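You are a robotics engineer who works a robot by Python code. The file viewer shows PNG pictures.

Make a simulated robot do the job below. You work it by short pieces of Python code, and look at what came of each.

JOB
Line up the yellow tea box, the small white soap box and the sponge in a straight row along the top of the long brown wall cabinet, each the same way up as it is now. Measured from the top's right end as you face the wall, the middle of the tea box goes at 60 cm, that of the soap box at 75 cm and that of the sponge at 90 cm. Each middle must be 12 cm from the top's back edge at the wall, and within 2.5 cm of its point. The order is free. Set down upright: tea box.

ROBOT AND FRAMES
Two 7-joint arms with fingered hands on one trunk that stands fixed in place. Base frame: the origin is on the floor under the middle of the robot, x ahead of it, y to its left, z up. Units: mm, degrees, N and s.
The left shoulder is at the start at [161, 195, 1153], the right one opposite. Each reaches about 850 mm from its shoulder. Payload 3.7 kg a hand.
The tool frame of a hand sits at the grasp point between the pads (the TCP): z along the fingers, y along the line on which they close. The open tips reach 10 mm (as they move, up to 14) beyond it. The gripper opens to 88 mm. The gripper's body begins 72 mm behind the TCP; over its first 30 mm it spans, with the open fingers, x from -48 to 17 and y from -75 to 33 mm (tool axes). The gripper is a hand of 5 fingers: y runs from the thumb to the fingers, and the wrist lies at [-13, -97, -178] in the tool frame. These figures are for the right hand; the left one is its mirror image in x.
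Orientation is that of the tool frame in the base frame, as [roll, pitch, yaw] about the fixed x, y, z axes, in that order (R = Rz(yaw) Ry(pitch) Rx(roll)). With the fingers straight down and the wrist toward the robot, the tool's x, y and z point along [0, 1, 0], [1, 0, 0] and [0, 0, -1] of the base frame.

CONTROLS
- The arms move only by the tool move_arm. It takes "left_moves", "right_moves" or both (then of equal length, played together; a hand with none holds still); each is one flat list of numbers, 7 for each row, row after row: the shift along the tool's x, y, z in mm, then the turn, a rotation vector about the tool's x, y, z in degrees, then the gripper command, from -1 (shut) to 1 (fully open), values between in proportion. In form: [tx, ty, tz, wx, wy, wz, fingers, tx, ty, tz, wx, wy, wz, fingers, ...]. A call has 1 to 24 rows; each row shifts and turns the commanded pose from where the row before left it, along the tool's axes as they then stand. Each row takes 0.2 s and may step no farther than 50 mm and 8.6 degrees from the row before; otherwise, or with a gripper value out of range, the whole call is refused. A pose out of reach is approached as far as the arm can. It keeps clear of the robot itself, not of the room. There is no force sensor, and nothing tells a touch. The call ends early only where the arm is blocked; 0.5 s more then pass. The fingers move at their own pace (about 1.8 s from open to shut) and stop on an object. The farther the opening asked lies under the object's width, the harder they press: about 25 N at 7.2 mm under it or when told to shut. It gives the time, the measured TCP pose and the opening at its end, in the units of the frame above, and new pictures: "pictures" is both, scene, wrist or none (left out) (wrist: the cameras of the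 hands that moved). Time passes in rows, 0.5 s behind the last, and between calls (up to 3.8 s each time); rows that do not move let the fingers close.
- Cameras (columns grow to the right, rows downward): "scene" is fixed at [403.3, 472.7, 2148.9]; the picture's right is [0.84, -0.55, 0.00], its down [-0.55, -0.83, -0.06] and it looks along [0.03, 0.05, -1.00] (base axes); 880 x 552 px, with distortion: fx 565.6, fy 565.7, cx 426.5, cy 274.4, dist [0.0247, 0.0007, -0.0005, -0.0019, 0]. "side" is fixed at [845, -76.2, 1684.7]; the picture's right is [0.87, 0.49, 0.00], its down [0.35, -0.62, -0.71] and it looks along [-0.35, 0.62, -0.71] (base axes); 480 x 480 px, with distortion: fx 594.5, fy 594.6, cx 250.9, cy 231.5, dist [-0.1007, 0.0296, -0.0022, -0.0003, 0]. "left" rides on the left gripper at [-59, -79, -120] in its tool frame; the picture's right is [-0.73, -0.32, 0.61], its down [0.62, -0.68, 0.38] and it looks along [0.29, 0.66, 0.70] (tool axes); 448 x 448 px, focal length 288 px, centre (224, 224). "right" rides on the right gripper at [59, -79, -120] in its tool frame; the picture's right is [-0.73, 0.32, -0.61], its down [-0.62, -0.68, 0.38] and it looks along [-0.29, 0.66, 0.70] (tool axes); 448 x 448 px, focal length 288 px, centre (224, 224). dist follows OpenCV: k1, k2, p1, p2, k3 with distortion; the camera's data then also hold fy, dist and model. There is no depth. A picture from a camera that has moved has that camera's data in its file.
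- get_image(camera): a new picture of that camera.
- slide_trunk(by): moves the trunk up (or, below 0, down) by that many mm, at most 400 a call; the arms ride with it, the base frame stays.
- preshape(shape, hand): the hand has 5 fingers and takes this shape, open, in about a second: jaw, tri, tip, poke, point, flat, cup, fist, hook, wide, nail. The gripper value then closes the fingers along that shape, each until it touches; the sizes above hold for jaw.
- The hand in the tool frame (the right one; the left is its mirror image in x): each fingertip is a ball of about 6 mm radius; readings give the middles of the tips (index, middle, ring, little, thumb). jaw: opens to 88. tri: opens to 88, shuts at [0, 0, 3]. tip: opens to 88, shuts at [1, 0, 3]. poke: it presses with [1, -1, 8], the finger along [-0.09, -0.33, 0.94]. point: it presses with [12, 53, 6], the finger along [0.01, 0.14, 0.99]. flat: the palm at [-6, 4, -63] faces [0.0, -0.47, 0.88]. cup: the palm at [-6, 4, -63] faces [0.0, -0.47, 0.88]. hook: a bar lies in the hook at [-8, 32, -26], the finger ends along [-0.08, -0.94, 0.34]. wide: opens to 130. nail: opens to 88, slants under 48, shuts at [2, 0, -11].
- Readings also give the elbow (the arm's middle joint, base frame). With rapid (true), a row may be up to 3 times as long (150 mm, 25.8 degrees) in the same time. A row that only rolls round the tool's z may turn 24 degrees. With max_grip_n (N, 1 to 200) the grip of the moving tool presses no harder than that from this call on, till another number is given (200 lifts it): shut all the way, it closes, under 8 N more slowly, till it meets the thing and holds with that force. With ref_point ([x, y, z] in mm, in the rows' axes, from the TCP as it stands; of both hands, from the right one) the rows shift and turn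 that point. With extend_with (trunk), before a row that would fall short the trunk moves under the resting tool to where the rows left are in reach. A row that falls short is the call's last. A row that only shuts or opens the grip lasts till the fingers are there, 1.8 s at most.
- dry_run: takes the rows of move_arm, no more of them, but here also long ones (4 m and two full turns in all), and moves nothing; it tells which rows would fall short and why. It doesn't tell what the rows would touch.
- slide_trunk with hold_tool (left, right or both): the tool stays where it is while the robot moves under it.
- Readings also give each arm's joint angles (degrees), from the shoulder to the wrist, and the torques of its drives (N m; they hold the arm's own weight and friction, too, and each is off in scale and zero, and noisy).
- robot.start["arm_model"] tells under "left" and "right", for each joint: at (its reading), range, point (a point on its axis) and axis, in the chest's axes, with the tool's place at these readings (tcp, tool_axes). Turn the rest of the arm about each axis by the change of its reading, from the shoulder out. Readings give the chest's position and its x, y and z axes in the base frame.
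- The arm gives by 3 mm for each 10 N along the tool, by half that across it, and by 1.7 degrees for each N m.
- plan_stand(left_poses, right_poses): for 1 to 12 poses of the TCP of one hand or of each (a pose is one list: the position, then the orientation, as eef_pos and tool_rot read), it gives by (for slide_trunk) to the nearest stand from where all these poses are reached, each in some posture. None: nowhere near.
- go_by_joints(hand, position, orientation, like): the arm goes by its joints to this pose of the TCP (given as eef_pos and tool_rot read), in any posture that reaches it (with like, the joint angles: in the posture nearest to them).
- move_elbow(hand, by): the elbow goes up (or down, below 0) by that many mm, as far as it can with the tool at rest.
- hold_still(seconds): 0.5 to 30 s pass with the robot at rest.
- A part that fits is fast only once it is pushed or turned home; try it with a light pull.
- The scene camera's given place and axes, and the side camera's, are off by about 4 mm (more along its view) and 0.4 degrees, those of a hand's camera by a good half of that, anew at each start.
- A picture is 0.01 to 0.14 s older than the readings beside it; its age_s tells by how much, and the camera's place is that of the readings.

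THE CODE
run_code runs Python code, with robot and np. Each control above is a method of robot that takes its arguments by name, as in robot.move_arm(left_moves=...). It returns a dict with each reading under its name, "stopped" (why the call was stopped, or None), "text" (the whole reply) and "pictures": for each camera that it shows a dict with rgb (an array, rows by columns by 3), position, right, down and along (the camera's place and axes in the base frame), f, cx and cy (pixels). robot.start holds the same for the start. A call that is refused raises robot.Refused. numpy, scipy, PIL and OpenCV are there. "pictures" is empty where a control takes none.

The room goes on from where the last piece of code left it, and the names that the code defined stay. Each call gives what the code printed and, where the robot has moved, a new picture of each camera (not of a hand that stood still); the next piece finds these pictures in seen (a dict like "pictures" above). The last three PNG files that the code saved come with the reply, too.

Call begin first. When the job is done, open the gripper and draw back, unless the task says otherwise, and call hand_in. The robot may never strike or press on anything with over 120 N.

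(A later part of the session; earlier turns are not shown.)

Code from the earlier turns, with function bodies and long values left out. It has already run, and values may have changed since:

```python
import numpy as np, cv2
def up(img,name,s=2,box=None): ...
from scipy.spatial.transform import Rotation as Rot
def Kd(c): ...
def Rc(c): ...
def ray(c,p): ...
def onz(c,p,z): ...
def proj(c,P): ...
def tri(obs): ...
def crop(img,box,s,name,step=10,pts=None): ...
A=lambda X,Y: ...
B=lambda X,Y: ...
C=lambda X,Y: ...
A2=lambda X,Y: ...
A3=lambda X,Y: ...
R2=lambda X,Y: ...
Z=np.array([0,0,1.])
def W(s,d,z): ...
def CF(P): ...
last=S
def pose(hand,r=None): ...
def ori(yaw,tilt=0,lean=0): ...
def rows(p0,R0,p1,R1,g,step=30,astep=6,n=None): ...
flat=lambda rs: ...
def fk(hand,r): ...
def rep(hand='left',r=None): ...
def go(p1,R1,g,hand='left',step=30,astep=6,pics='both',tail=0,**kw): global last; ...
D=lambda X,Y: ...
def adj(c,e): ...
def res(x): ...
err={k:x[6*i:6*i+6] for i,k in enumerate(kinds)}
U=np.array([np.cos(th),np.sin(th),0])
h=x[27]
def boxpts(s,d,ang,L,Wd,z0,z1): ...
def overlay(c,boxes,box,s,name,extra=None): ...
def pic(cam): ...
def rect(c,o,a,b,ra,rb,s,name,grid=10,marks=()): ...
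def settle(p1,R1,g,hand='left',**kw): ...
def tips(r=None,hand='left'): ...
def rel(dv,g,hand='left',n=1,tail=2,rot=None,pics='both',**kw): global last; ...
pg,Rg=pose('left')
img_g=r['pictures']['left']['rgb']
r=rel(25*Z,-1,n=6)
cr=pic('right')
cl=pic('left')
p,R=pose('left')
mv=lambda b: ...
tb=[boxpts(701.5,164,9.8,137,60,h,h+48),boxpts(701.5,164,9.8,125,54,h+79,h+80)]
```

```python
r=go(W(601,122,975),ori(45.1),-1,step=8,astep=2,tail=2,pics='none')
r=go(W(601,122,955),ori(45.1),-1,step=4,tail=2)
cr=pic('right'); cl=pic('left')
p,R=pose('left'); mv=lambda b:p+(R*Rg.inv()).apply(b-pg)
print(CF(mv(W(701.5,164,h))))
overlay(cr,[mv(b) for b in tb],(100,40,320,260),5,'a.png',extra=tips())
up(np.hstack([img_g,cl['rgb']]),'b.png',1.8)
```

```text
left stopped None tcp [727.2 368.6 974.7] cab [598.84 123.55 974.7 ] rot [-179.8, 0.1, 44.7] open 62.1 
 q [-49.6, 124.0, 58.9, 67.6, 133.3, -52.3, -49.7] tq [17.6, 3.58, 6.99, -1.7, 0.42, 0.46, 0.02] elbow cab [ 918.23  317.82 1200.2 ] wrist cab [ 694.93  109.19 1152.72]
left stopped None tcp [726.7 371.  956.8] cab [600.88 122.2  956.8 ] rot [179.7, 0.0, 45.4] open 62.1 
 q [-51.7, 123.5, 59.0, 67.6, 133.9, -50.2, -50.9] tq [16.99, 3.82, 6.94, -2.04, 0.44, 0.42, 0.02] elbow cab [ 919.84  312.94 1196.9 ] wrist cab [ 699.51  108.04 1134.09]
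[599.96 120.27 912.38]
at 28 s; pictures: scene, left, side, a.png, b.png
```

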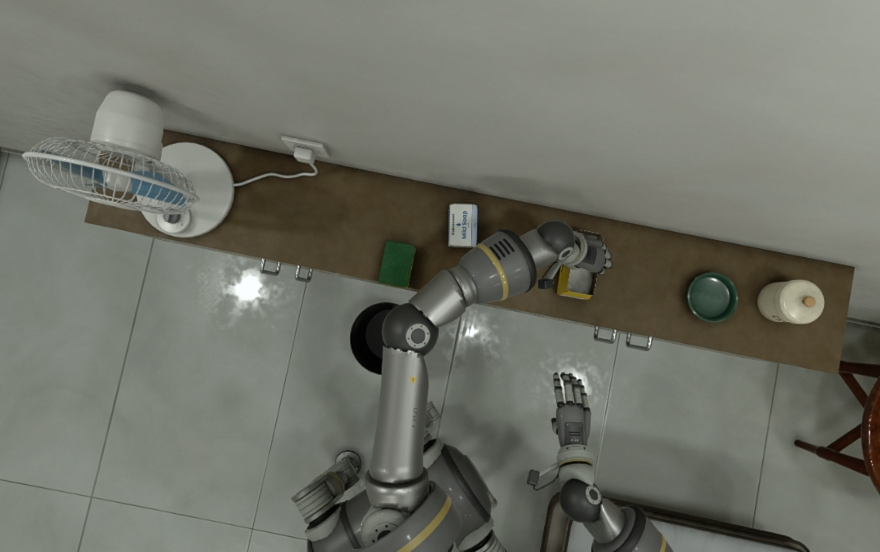

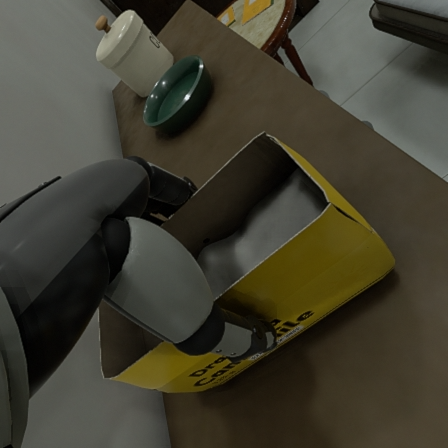

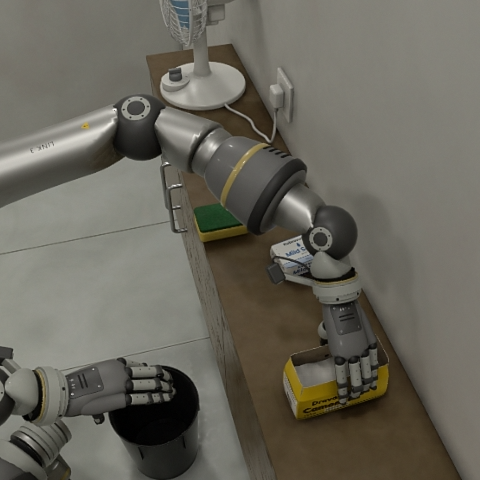

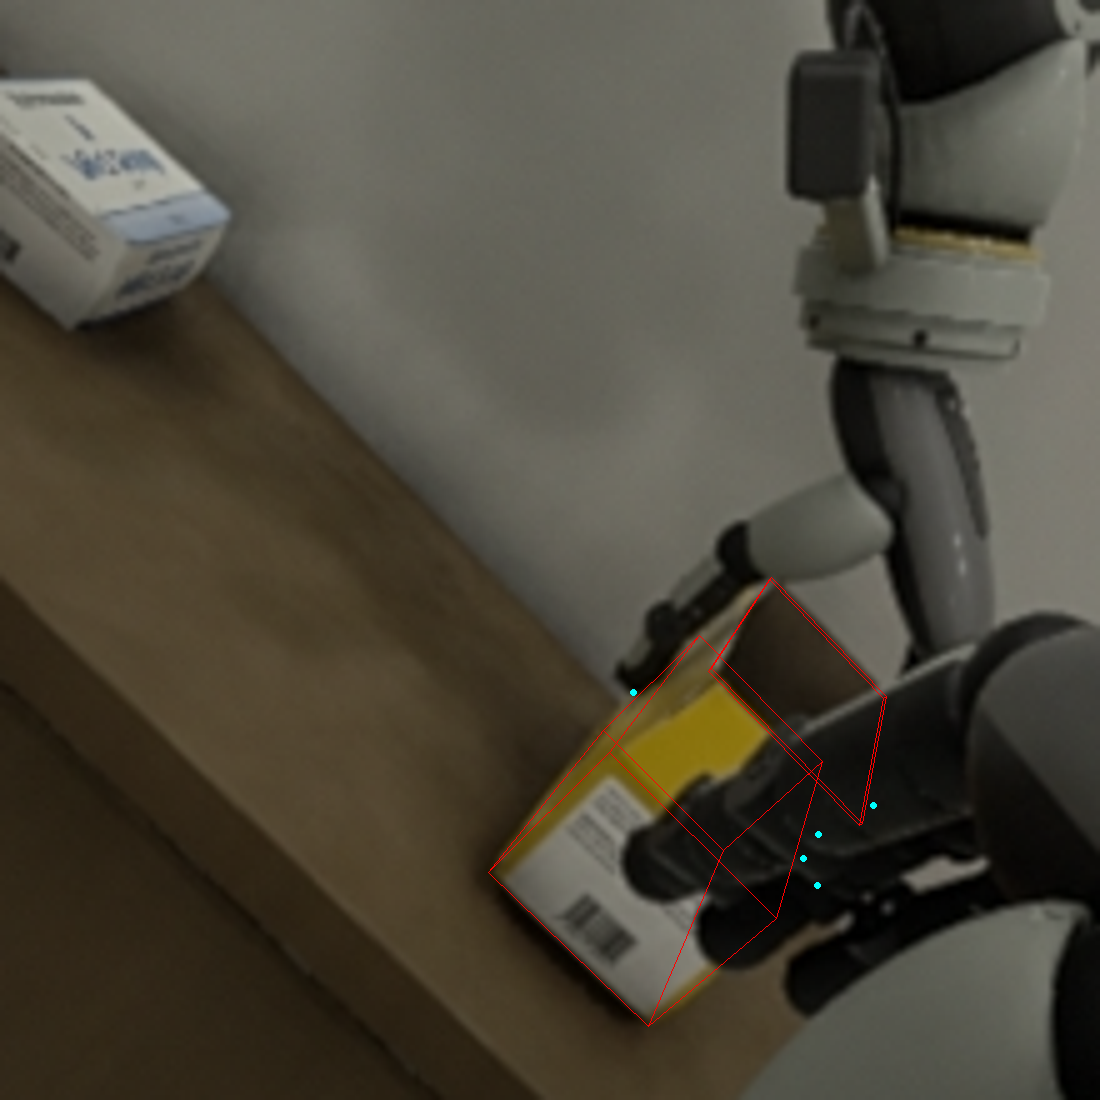

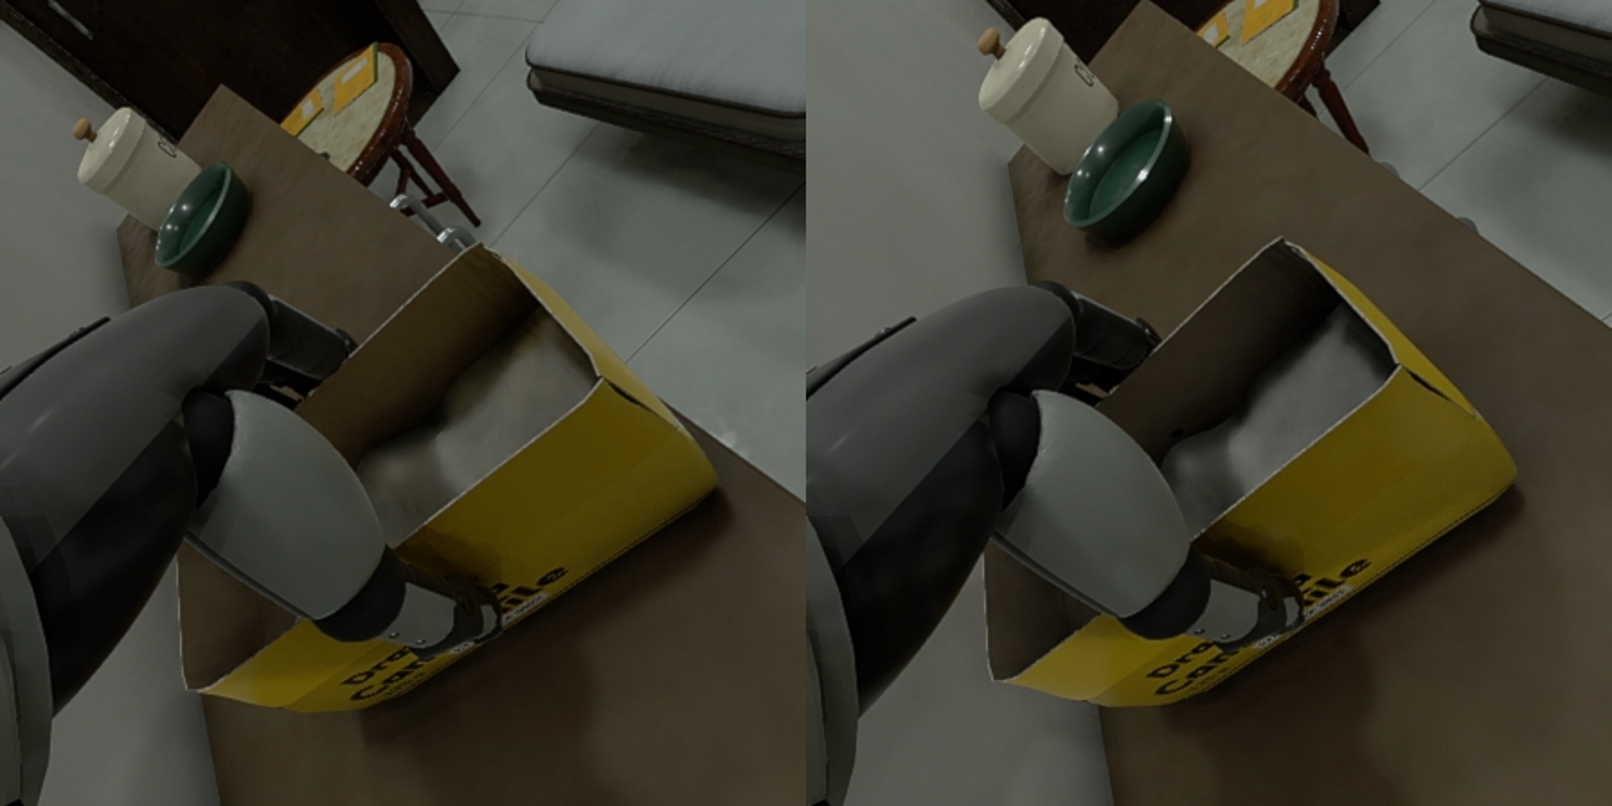

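```python
r=rel(-8.5*Z,-1,n=4,tail=3)
cr=pic('right'); cl=pic('left')
p,R=pose('left'); print(CF(mv(W(701.5,164,h))))
overlay(cr,[mv(b) for b in tb],(100,40,320,260),5,'a.png',extra=tips())
```

```text
left stopped None tcp [726.2 371.2 951.1] cab [601.38 122.42 951.1 ] rot [179.7, 0.0, 45.3] open 65.9 
 q [-52.5, 123.5, 59.1, 67.7, 134.1, -49.5, -51.3] tq [14.65, 2.65, 4.91, -1.99, 0.02, -0.04, -0.02] elbow cab [ 916.95  316.41 1190.4 ] wrist cab [ 699.34  109.21 1128.14]
[600.45 120.48 906.68]
at 30 s; pictures: scene, left, side, a.png
```

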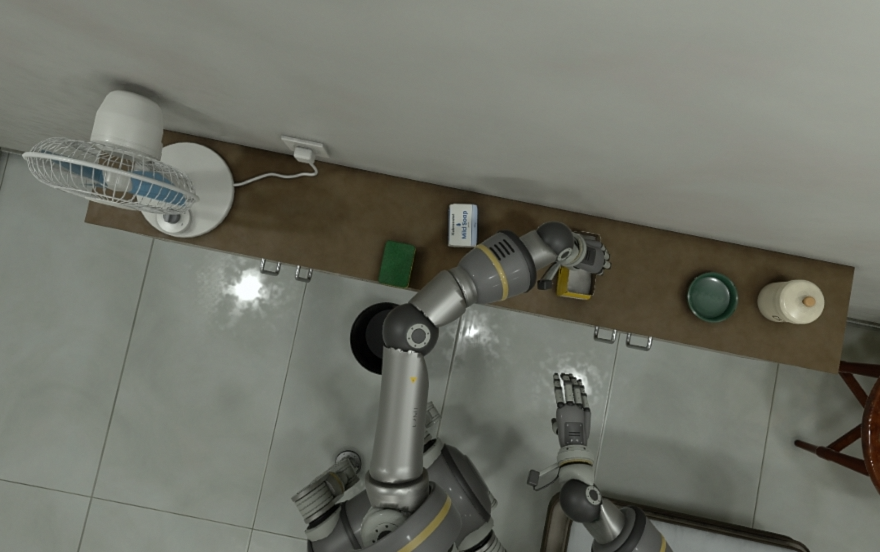

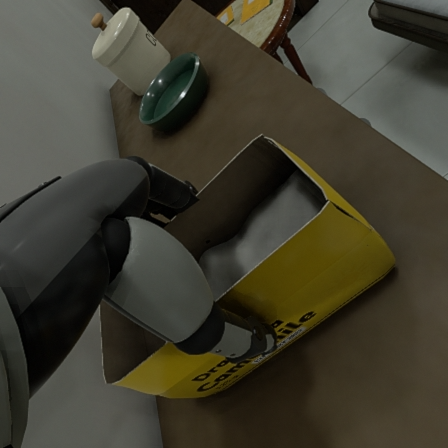

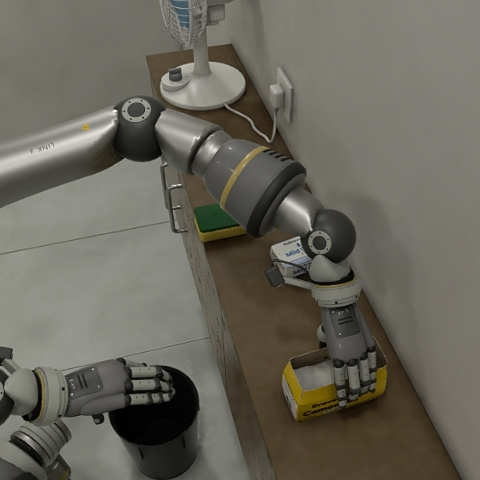

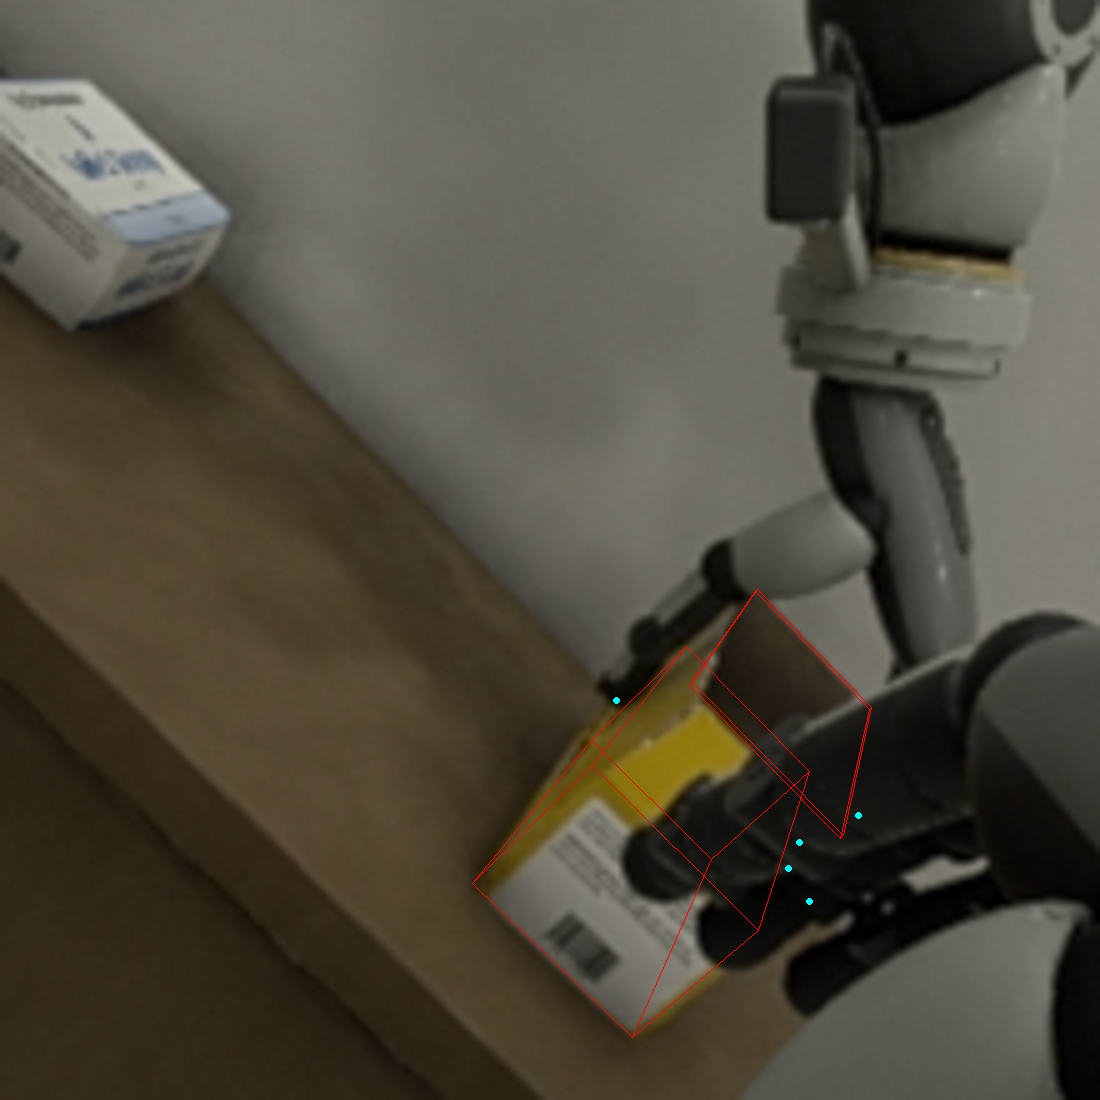

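```python
last=robot.move_arm(left_moves=flat([[0]*6+[g] for g in (0.55,0.7,0.85,1,1,1,1)]),pictures='none'); rep(); print(last['left_fingertips'])
rel(20*Z,1,n=5,tail=0,pics='none')
r=rel(75*Z,1,n=6)
```

```text
left stopped None tcp [725.8 372.8 947.7] cab [602.79 121.56 947.7 ] rot [179.7, 0.0, 45.3] open 79.8 
 q [-52.6, 123.3, 59.0, 67.9, 134.0, -49.3, -51.4] tq [16.32, 3.16, 6.4, -1.73, 0.35, 0.31, -0.02] elbow cab [ 919.35  316.27 1188.5 ] wrist cab [ 700.67  109.02 1125.72]
[[-4.7, 50.1, 2.6], [8.9, 48.8, 2.7], [22.9, 49.7, -0.5], [36.5, 47.4, -16.0], [0.2, -50.6, 0.7]]
left stopped None tcp [725.  371.1 967.4] cab [602.16 123.33 967.4 ] rot [179.7, 0.0, 45.4] open 79.8 
 q [-50.2, 123.2, 58.9, 68.2, 133.4, -51.1, -50.0] tq [16.37, 4.04, 6.45, -1.54, 0.32, 0.26, 0.02] elbow cab [ 922.54  317.74 1195.8 ] wrist cab [ 700.27  109.41 1145.73]
left stopped None tcp [ 727.2  371.2 1043.1] cab [ 600.67  121.71 1043.1 ] rot [179.8, 0.0, 45.3] open 79.8 
 q [-42.4, 124.3, 59.3, 66.2, 132.5, -59.3, -46.2] tq [16.5, 5.37, 6.51, -1.98, 0.4, 0.35, -0.04] elbow cab [ 921.35  324.04 1226.6 ] wrist cab [ 700.03  108.19 1220.96]
at 41 s; pictures: scene, left, side
```

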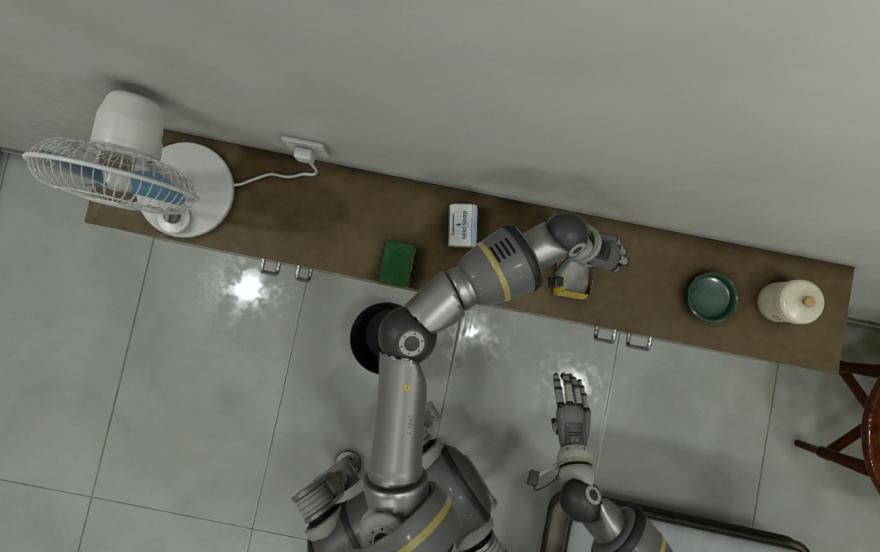

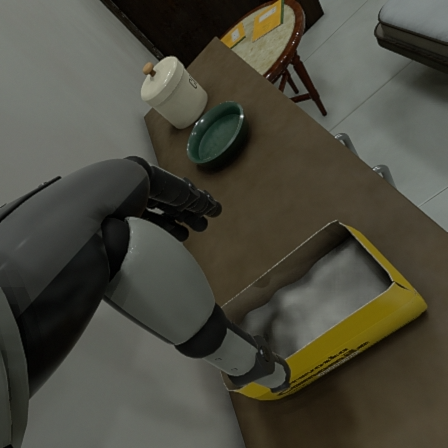

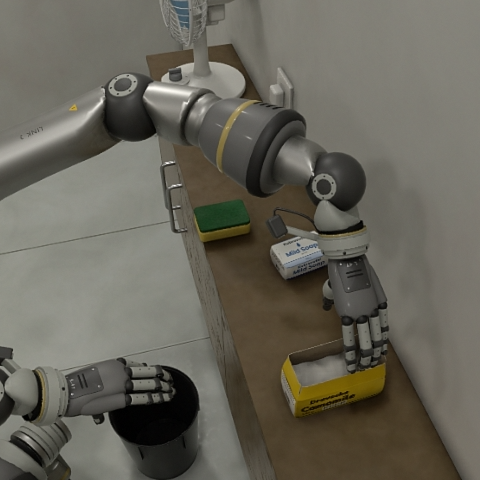

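```python
c1=adj(r['pictures']['left'],err['left'])
crop(c1['rgb'],(200,200,448,420),4,'c.png',step=20)
go(W(760,130,1050),ori(48,5),1,step=20,pics='none')
r=go(W(858,85,985),ori(55.1,5),1,step=12,astep=2,tail=3)
cr=pic('right'); cl=pic('left'); csd=adj(r['pictures']['side'],err['side'])
sb=boxpts(858,82.7,-10,93,61,h,h+34)
overlay(cl,[sb],(150,130,448,448),3.5,'a.png',extra=tips())
overlay(csd,[sb,boxpts(600,120,0,137,60,h,h+48),boxpts(600,120,0,125,54,h+79,h+80)],(230,180,420,440),4.5,'b.png',extra=tips())
```

```text
left stopped None tcp [ 608.9  478.7 1049.8] cab [ 760.35  129.01 1049.8 ] rot [-179.9, -5.2, 47.8] open 79.8 
 q [-25.9, 98.7, 55.0, 84.6, 116.5, -66.2, -45.3] tq [10.03, 10.7, 7.44, -0.53, 0.27, 0.3, 0.06] elbow cab [1059.12  368.08 1189.  ] wrist cab [ 856.99  136.84 1228.58]
left stopped None tcp [568.3 579.2 983.5] cab [860.03  86.44 983.5 ] rot [179.9, -5.0, 55.4] open 79.8 
 q [-27.2, 91.0, 50.6, 75.1, 117.2, -64.4, -56.4] tq [7.66, 11.9, 7.17, 0.31, 0.36, 0.33, 0.03] elbow cab [1088.22  386.76 1156.4 ] wrist cab [ 954.77  106.19 1162.86]
Traceback (most recent call last):
  File "code21", line 5, in <module>
    cr=pic('right'); cl=pic('left'); csd=adj(r['pictures']['side'],err['side'])
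                                             ~~~~~~~~~~~~~^^^^^^^^
KeyError: 'side'
at 48 s; pictures: scene, left, side, c.png
```

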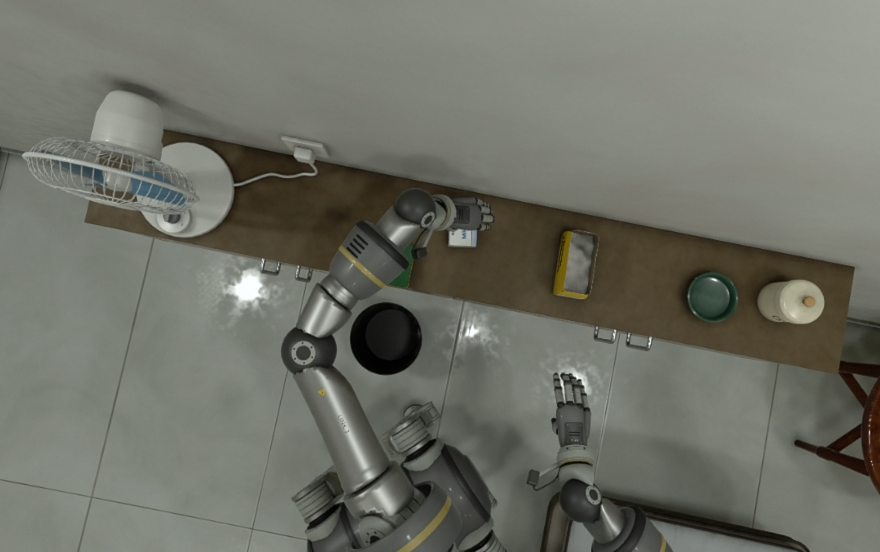

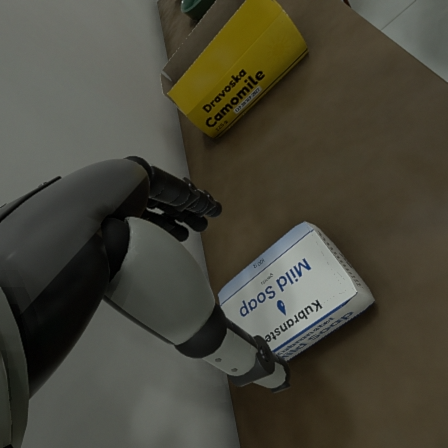

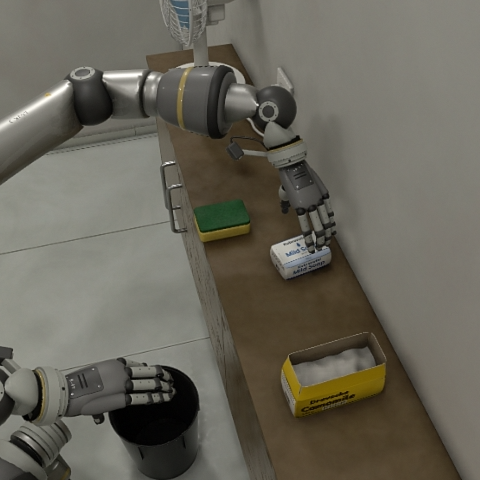

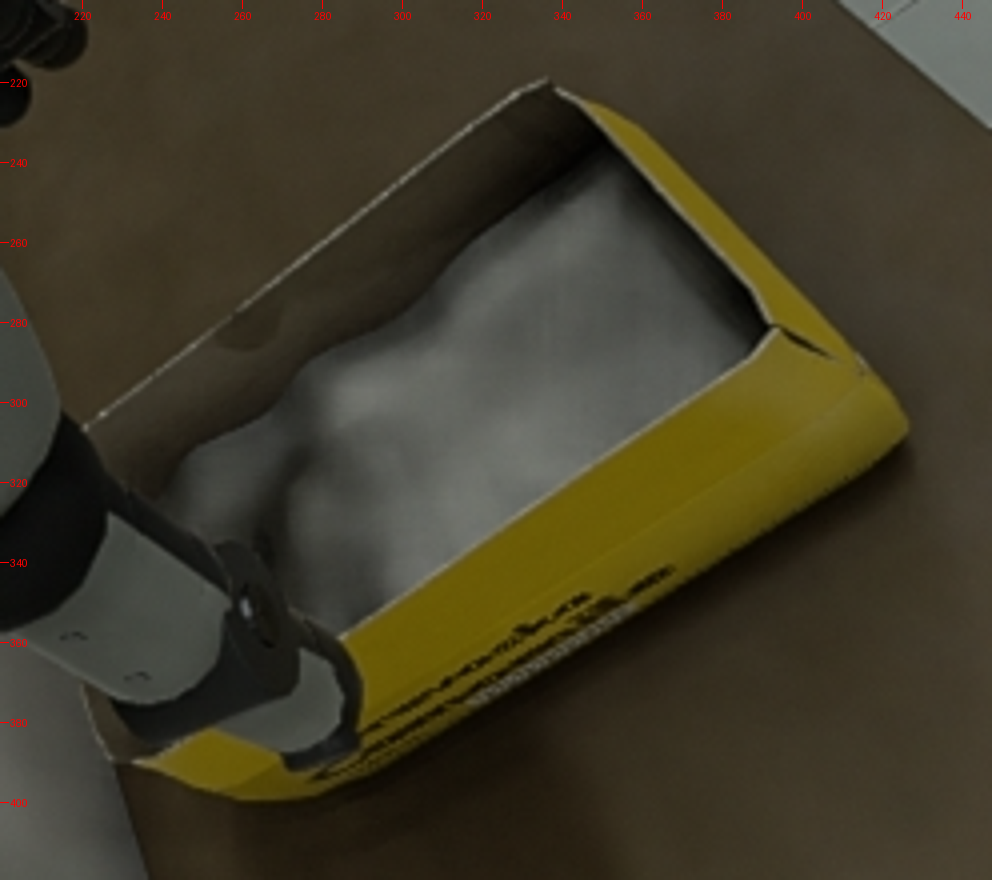

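```python
csd=pic('side')
sb=boxpts(858,82.7,-10,93,61,h,h+34)
overlay(cl,[sb],(150,130,448,448),3.5,'a.png',extra=tips())
overlay(csd,[sb,boxpts(600,120,0,137,60,h,h+48),boxpts(600,120,0,125,54,h+79,h+80)],(230,180,420,440),4.5,'b.png',extra=tips())
overlay(cr,[sb],(40,0,240,160),5,'c.png',extra=tips())
```

```text
at 50 s; pictures: a.png, b.png, c.png
```

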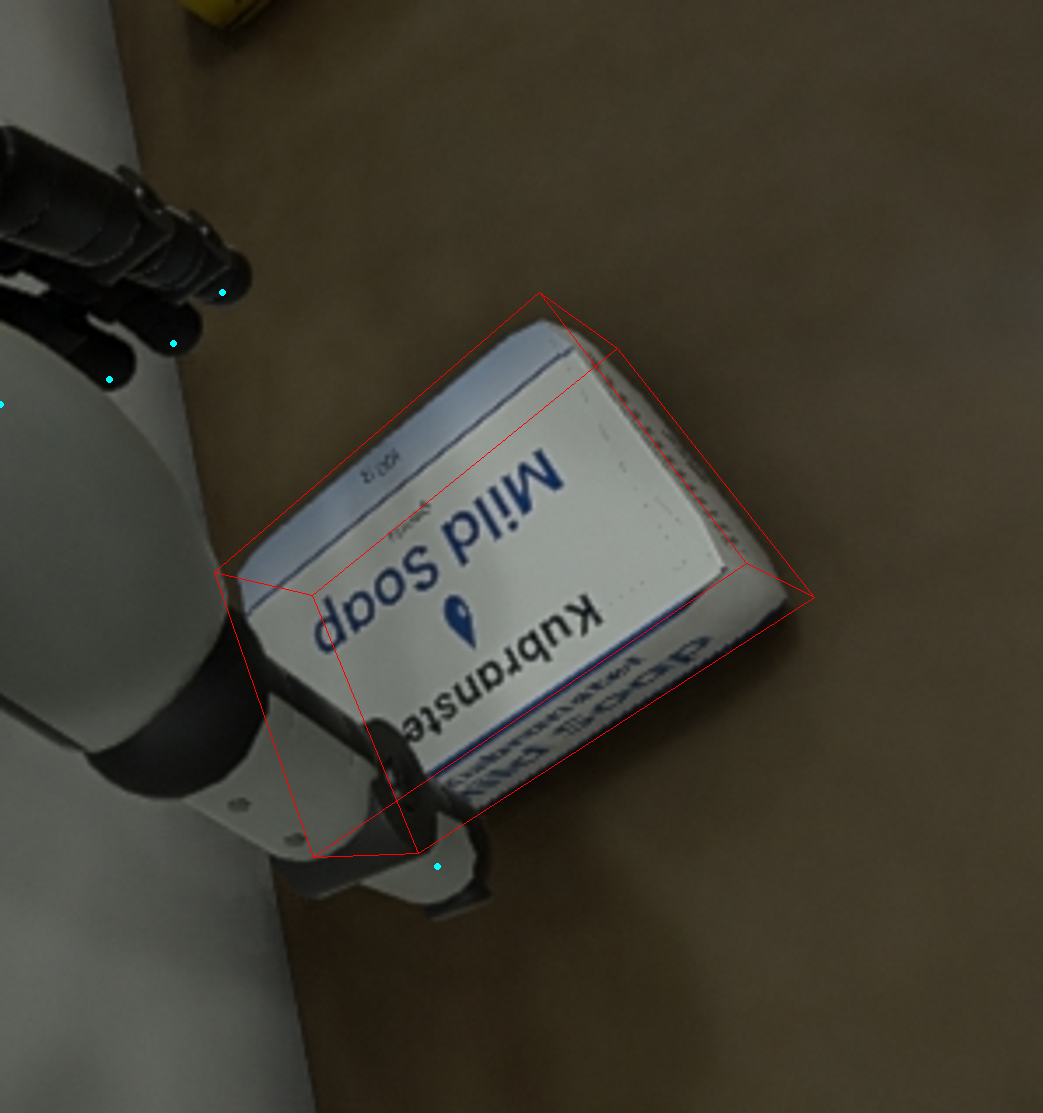

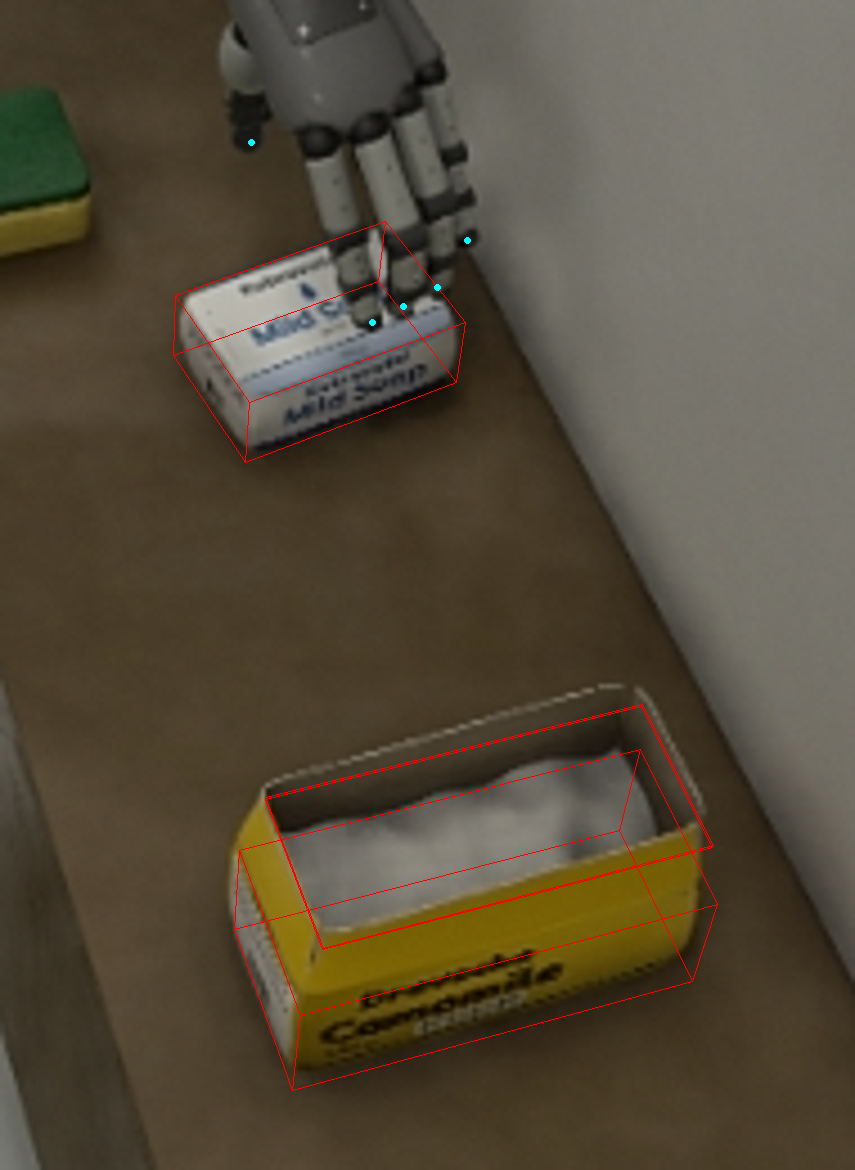

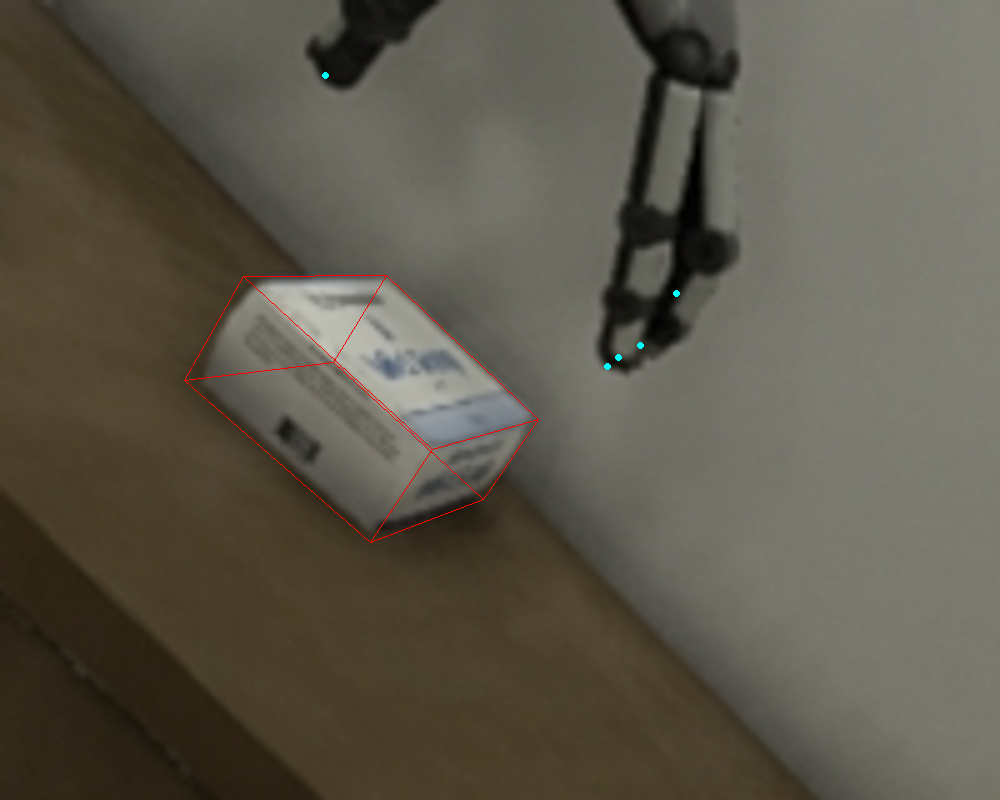

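```python
go(W(859,86,945),ori(55.1,5),1,step=10,tail=2,pics='none')
r=go(W(859,86,924.5),ori(55.1,5),1,step=5,tail=3)
cr=pic('right'); cl=pic('left')
overlay(cl,[sb],(100,100,448,448),3,'a.png',extra=tips())
overlay(cr,[sb],(40,0,240,160),5,'c.png',extra=tips())
```

```text
left stopped None tcp [571.6 578.3 945.9] cab [857.06  84.75 945.9 ] rot [179.9, -5.0, 55.4] open 79.8 
 q [-30.5, 91.6, 46.6, 74.6, 121.3, -58.3, -60.2] tq [7.92, 10.55, 6.97, -0.37, 0.33, 0.29, 0.01] elbow cab [1085.1   381.82 1153.2 ] wrist cab [ 954.01  105.2  1124.83]
left stopped None tcp [568.7 578.5 924. ] cab [859.26  86.65 924.  ] rot [180.0, -5.0, 54.7] open 79.8 
 q [-32.5, 92.1, 44.4, 74.2, 124.2, -55.3, -63.3] tq [7.99, 10.47, 6.96, -0.52, 0.39, 0.26, 0.0] elbow cab [1082.7  385.5 1154.2] wrist cab [ 954.64  105.54 1103.78]
at 56 s; pictures: scene, left, side, a.png, c.png
```

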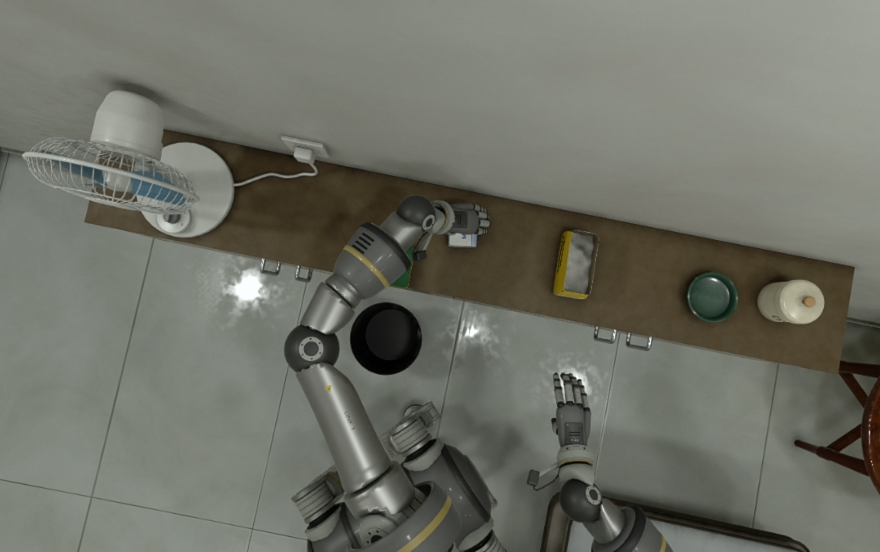

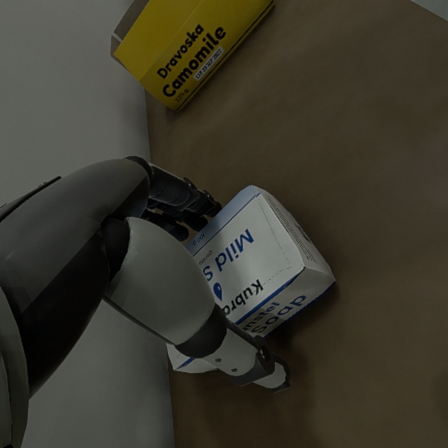

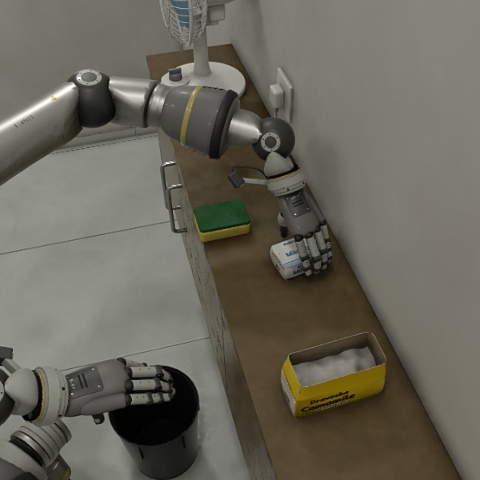

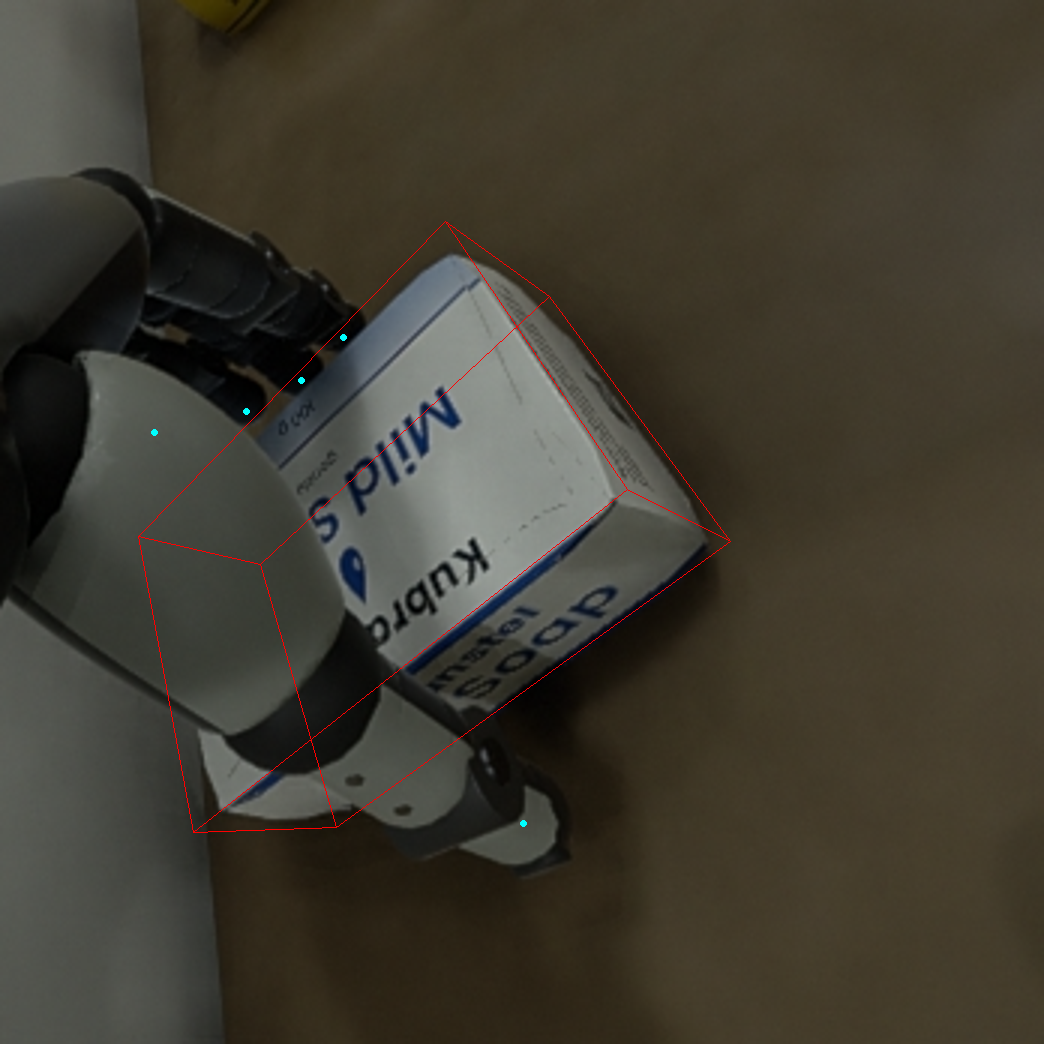

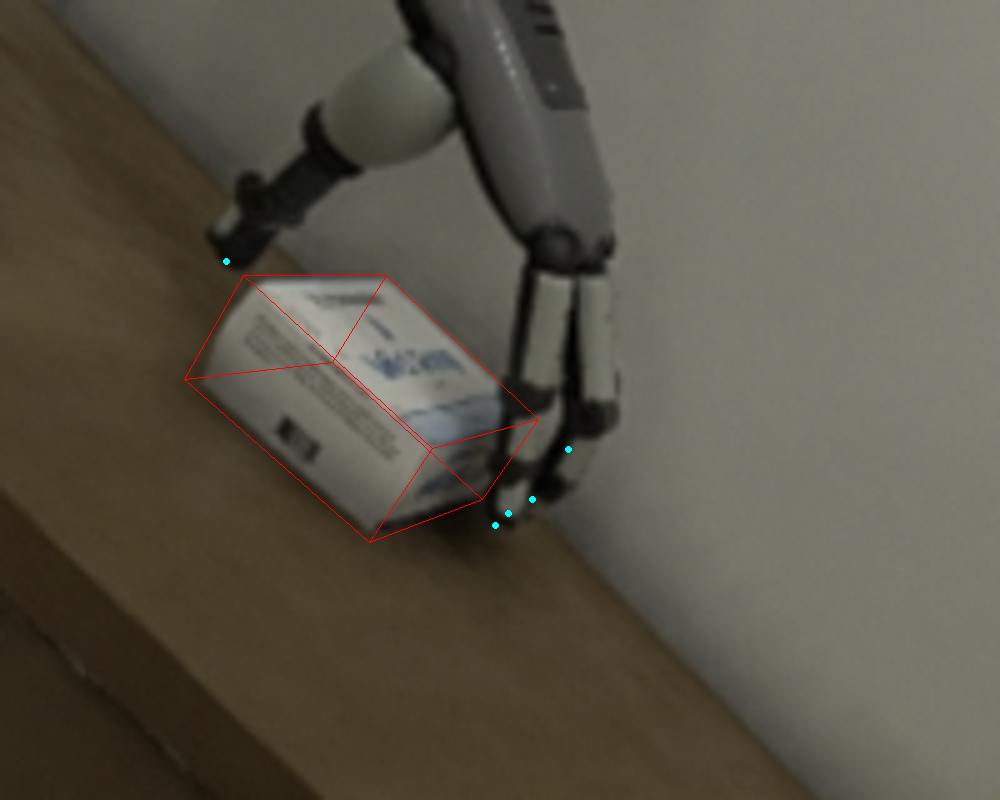

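```python
r=rel([0,0,0],-1,tail=6,max_grip_n=10); print(r['left_fingertips'])
pg,Rg=pose('left'); img_g=r['pictures']['left']['rgb']
if 50<r['left_opening']<70:
    r=rel(25*Z,-1,n=6); print(r['left_fingertips'])
cr=pic('right'); cl=pic('left')
p,R=pose('left')
overlay(cr,[mv(sb)],(40,0,240,160),5,'a.png',extra=tips())
up(np.hstack([img_g,cl['rgb']]),'b.png',1.8)
```

```text
left stopped None tcp [568.8 578.4 924.1] cab [859.12  86.65 924.1 ] rot [-179.9, -5.0, 54.7] open 58.7 
 q [-32.5, 92.1, 44.4, 74.3, 124.2, -55.3, -63.3] tq [8.07, 9.8, 7.15, -0.44, 0.45, 0.36, -0.01] elbow cab [1083.4   382.38 1154.1 ] wrist cab [ 954.15  105.78 1103.74]
[[-4.9, 34.7, 3.7], [9.0, 34.9, 2.5], [23.4, 34.8, -0.5], [34.9, 36.0, -9.8], [-1.1, -35.4, 2.8]]
left stopped None tcp [569.2 577.7 951.3] cab [858.34  86.87 951.3 ] rot [180.0, -5.0, 54.7] open 58.7 
 q [-29.1, 91.2, 46.4, 75.1, 120.5, -59.5, -59.9] tq [8.62, 10.73, 7.53, -0.07, 0.4, 0.31, 0.04] elbow cab [1086.02  384.01 1154.7 ] wrist cab [ 954.17  106.37 1129.47]
[[-4.9, 34.7, 3.7], [9.0, 34.9, 2.5], [23.4, 34.8, -0.5], [34.9, 36.0, -9.8], [-0.1, -35.9, 3.3]]
at 62 s; pictures: scene, left, side, a.png, b.png
```

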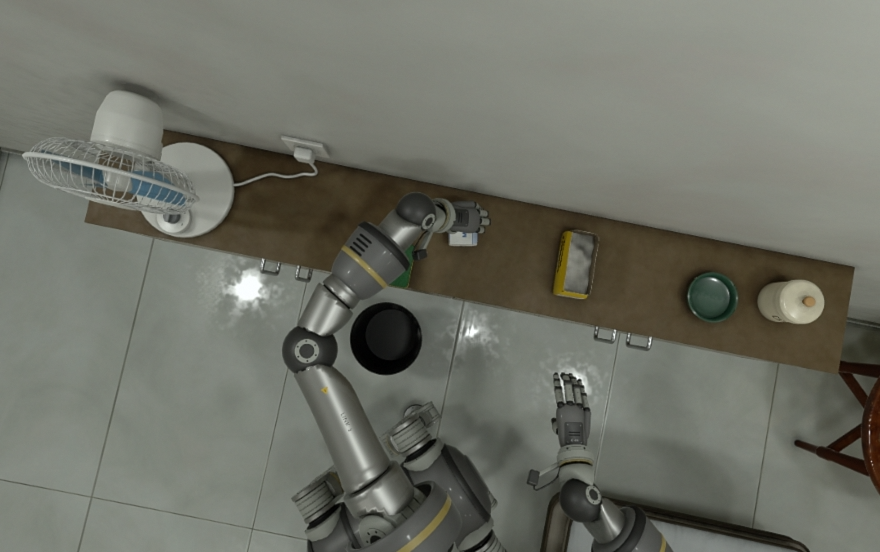

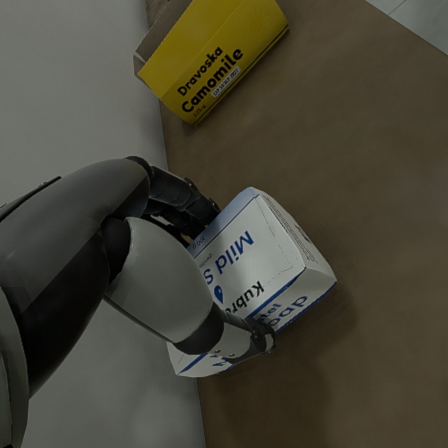

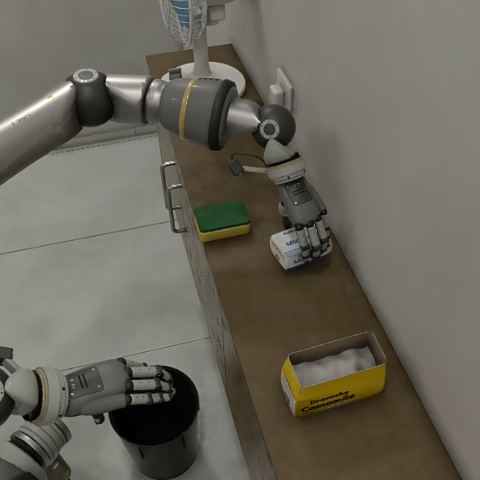

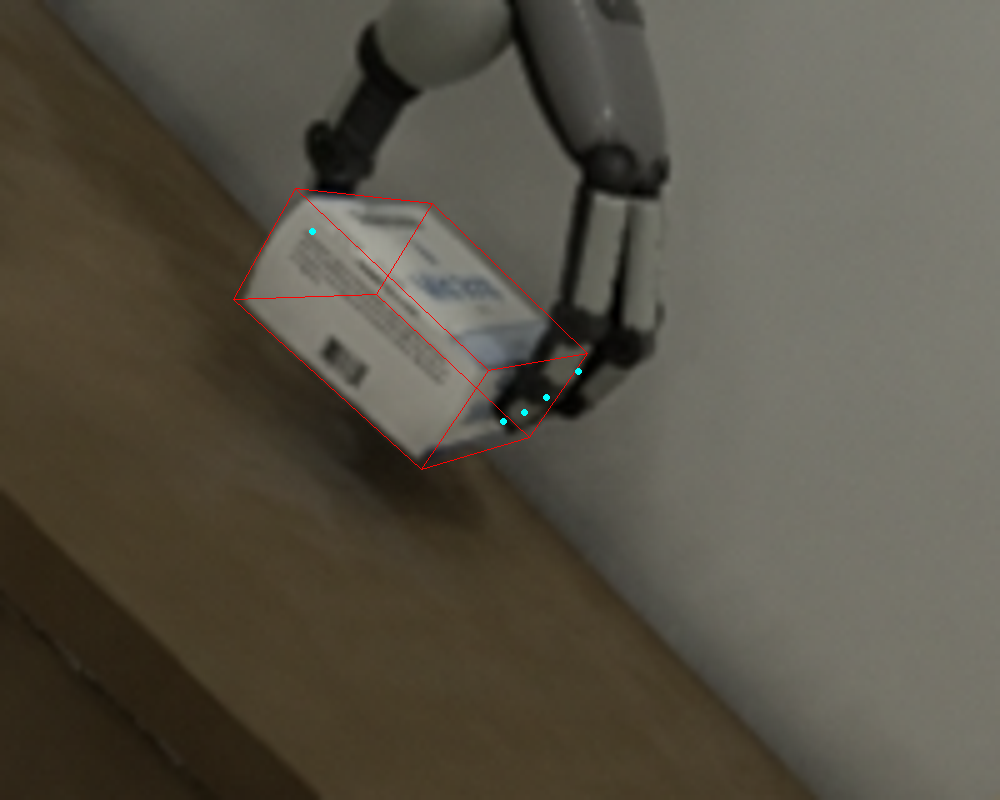

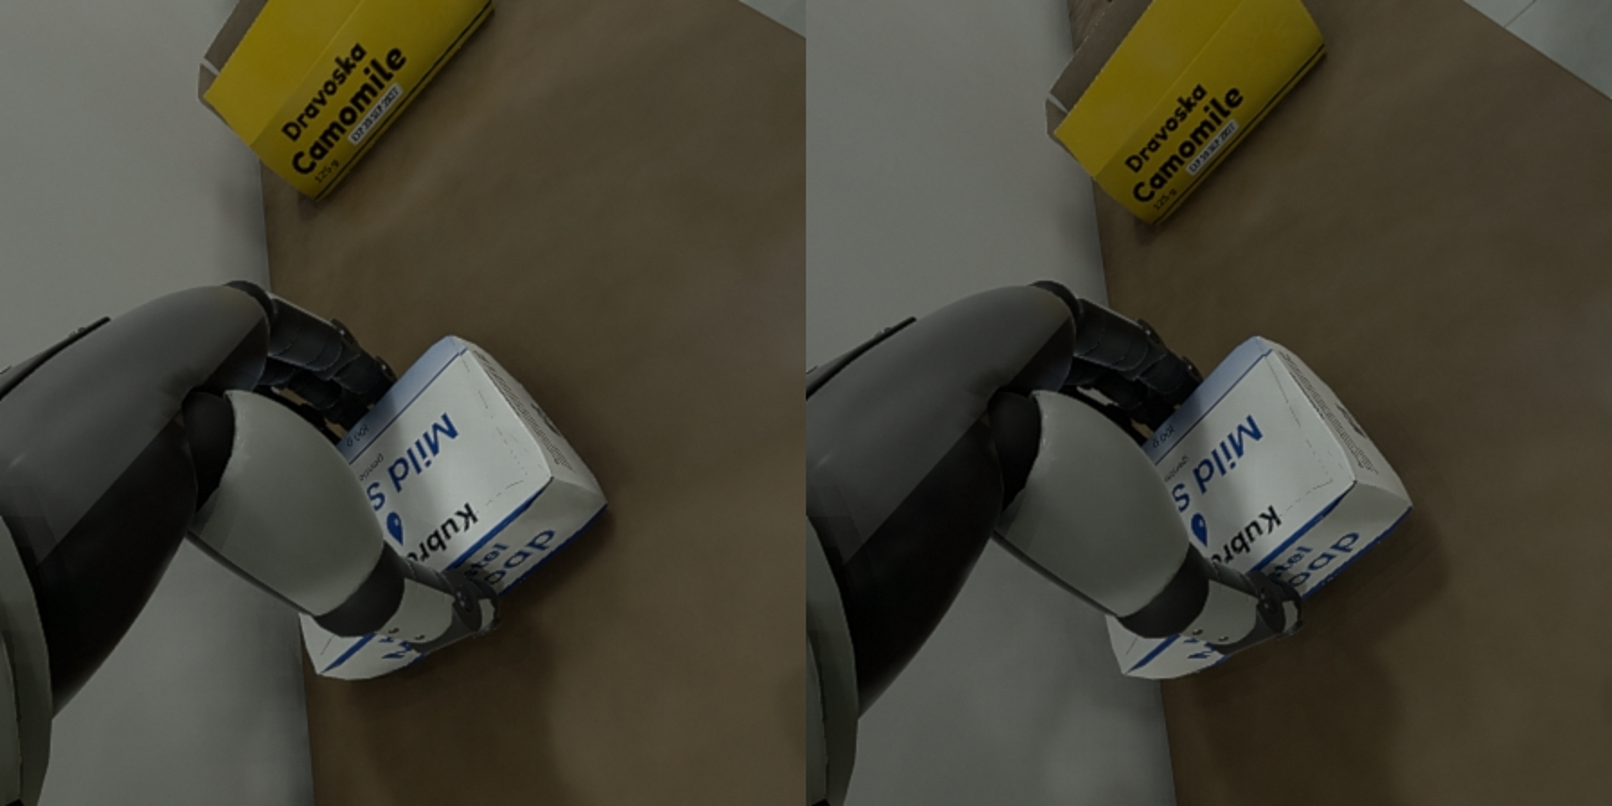

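```python
go(W(750,124,950),ori(45.1,5),-1,step=9,astep=2,tail=3,pics='none')
go(W(750,124,931),ori(45.1,5),-1,step=5,tail=3,pics='none')
p,R=pose('left')
r=rel((923.3-p[2])*Z,-1,n=4,tail=3)
cr=pic('right'); cl=pic('left'); p,R=pose('left'); print(CF(mv(W(859,82.7,h))))
overlay(cr,[mv(sb)],(70,20,270,200),5,'a.png',extra=tips())
up(np.hstack([img_g,cl['rgb']]),'b.png',1.8)
```

```text
left stopped None tcp [617.7 476.5 949.5] cab [752.56 124.36 949.5 ] rot [-179.7, -4.9, 45.2] open 58.6 
 q [-32.7, 101.4, 43.5, 83.0, 125.8, -51.5, -57.5] tq [10.74, 9.39, 7.69, -1.21, 0.45, 0.39, -0.01] elbow cab [1043.76  360.69 1182.4 ] wrist cab [ 848.49  126.63 1128.33]
left stopped None tcp [621.7 474.4 929. ] cab [748.25 123.02 929.  ] rot [179.8, -5.0, 45.4] open 58.6 
 q [-36.0, 102.4, 43.2, 82.4, 128.5, -48.0, -60.1] tq [11.34, 7.71, 7.39, -1.03, 0.37, 0.34, 0.02] elbow cab [1041.76  353.91 1180.7 ] wrist cab [ 845.36  126.01 1108.22]
left stopped None tcp [621.8 473.8 924.6] cab [747.75 123.38 924.6 ] rot [179.8, -5.0, 45.4] open 57.5 
 q [-36.7, 102.5, 43.0, 82.3, 129.0, -47.3, -60.6] tq [11.69, 7.45, 7.19, -0.97, 0.37, 0.35, -0.01] elbow cab [1037.1  355.9 1180. ] wrist cab [ 845.66  126.22 1102.94]
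[746.9  119.49 905.58]
at 68 s; pictures: scene, left, side, a.png, b.png
```

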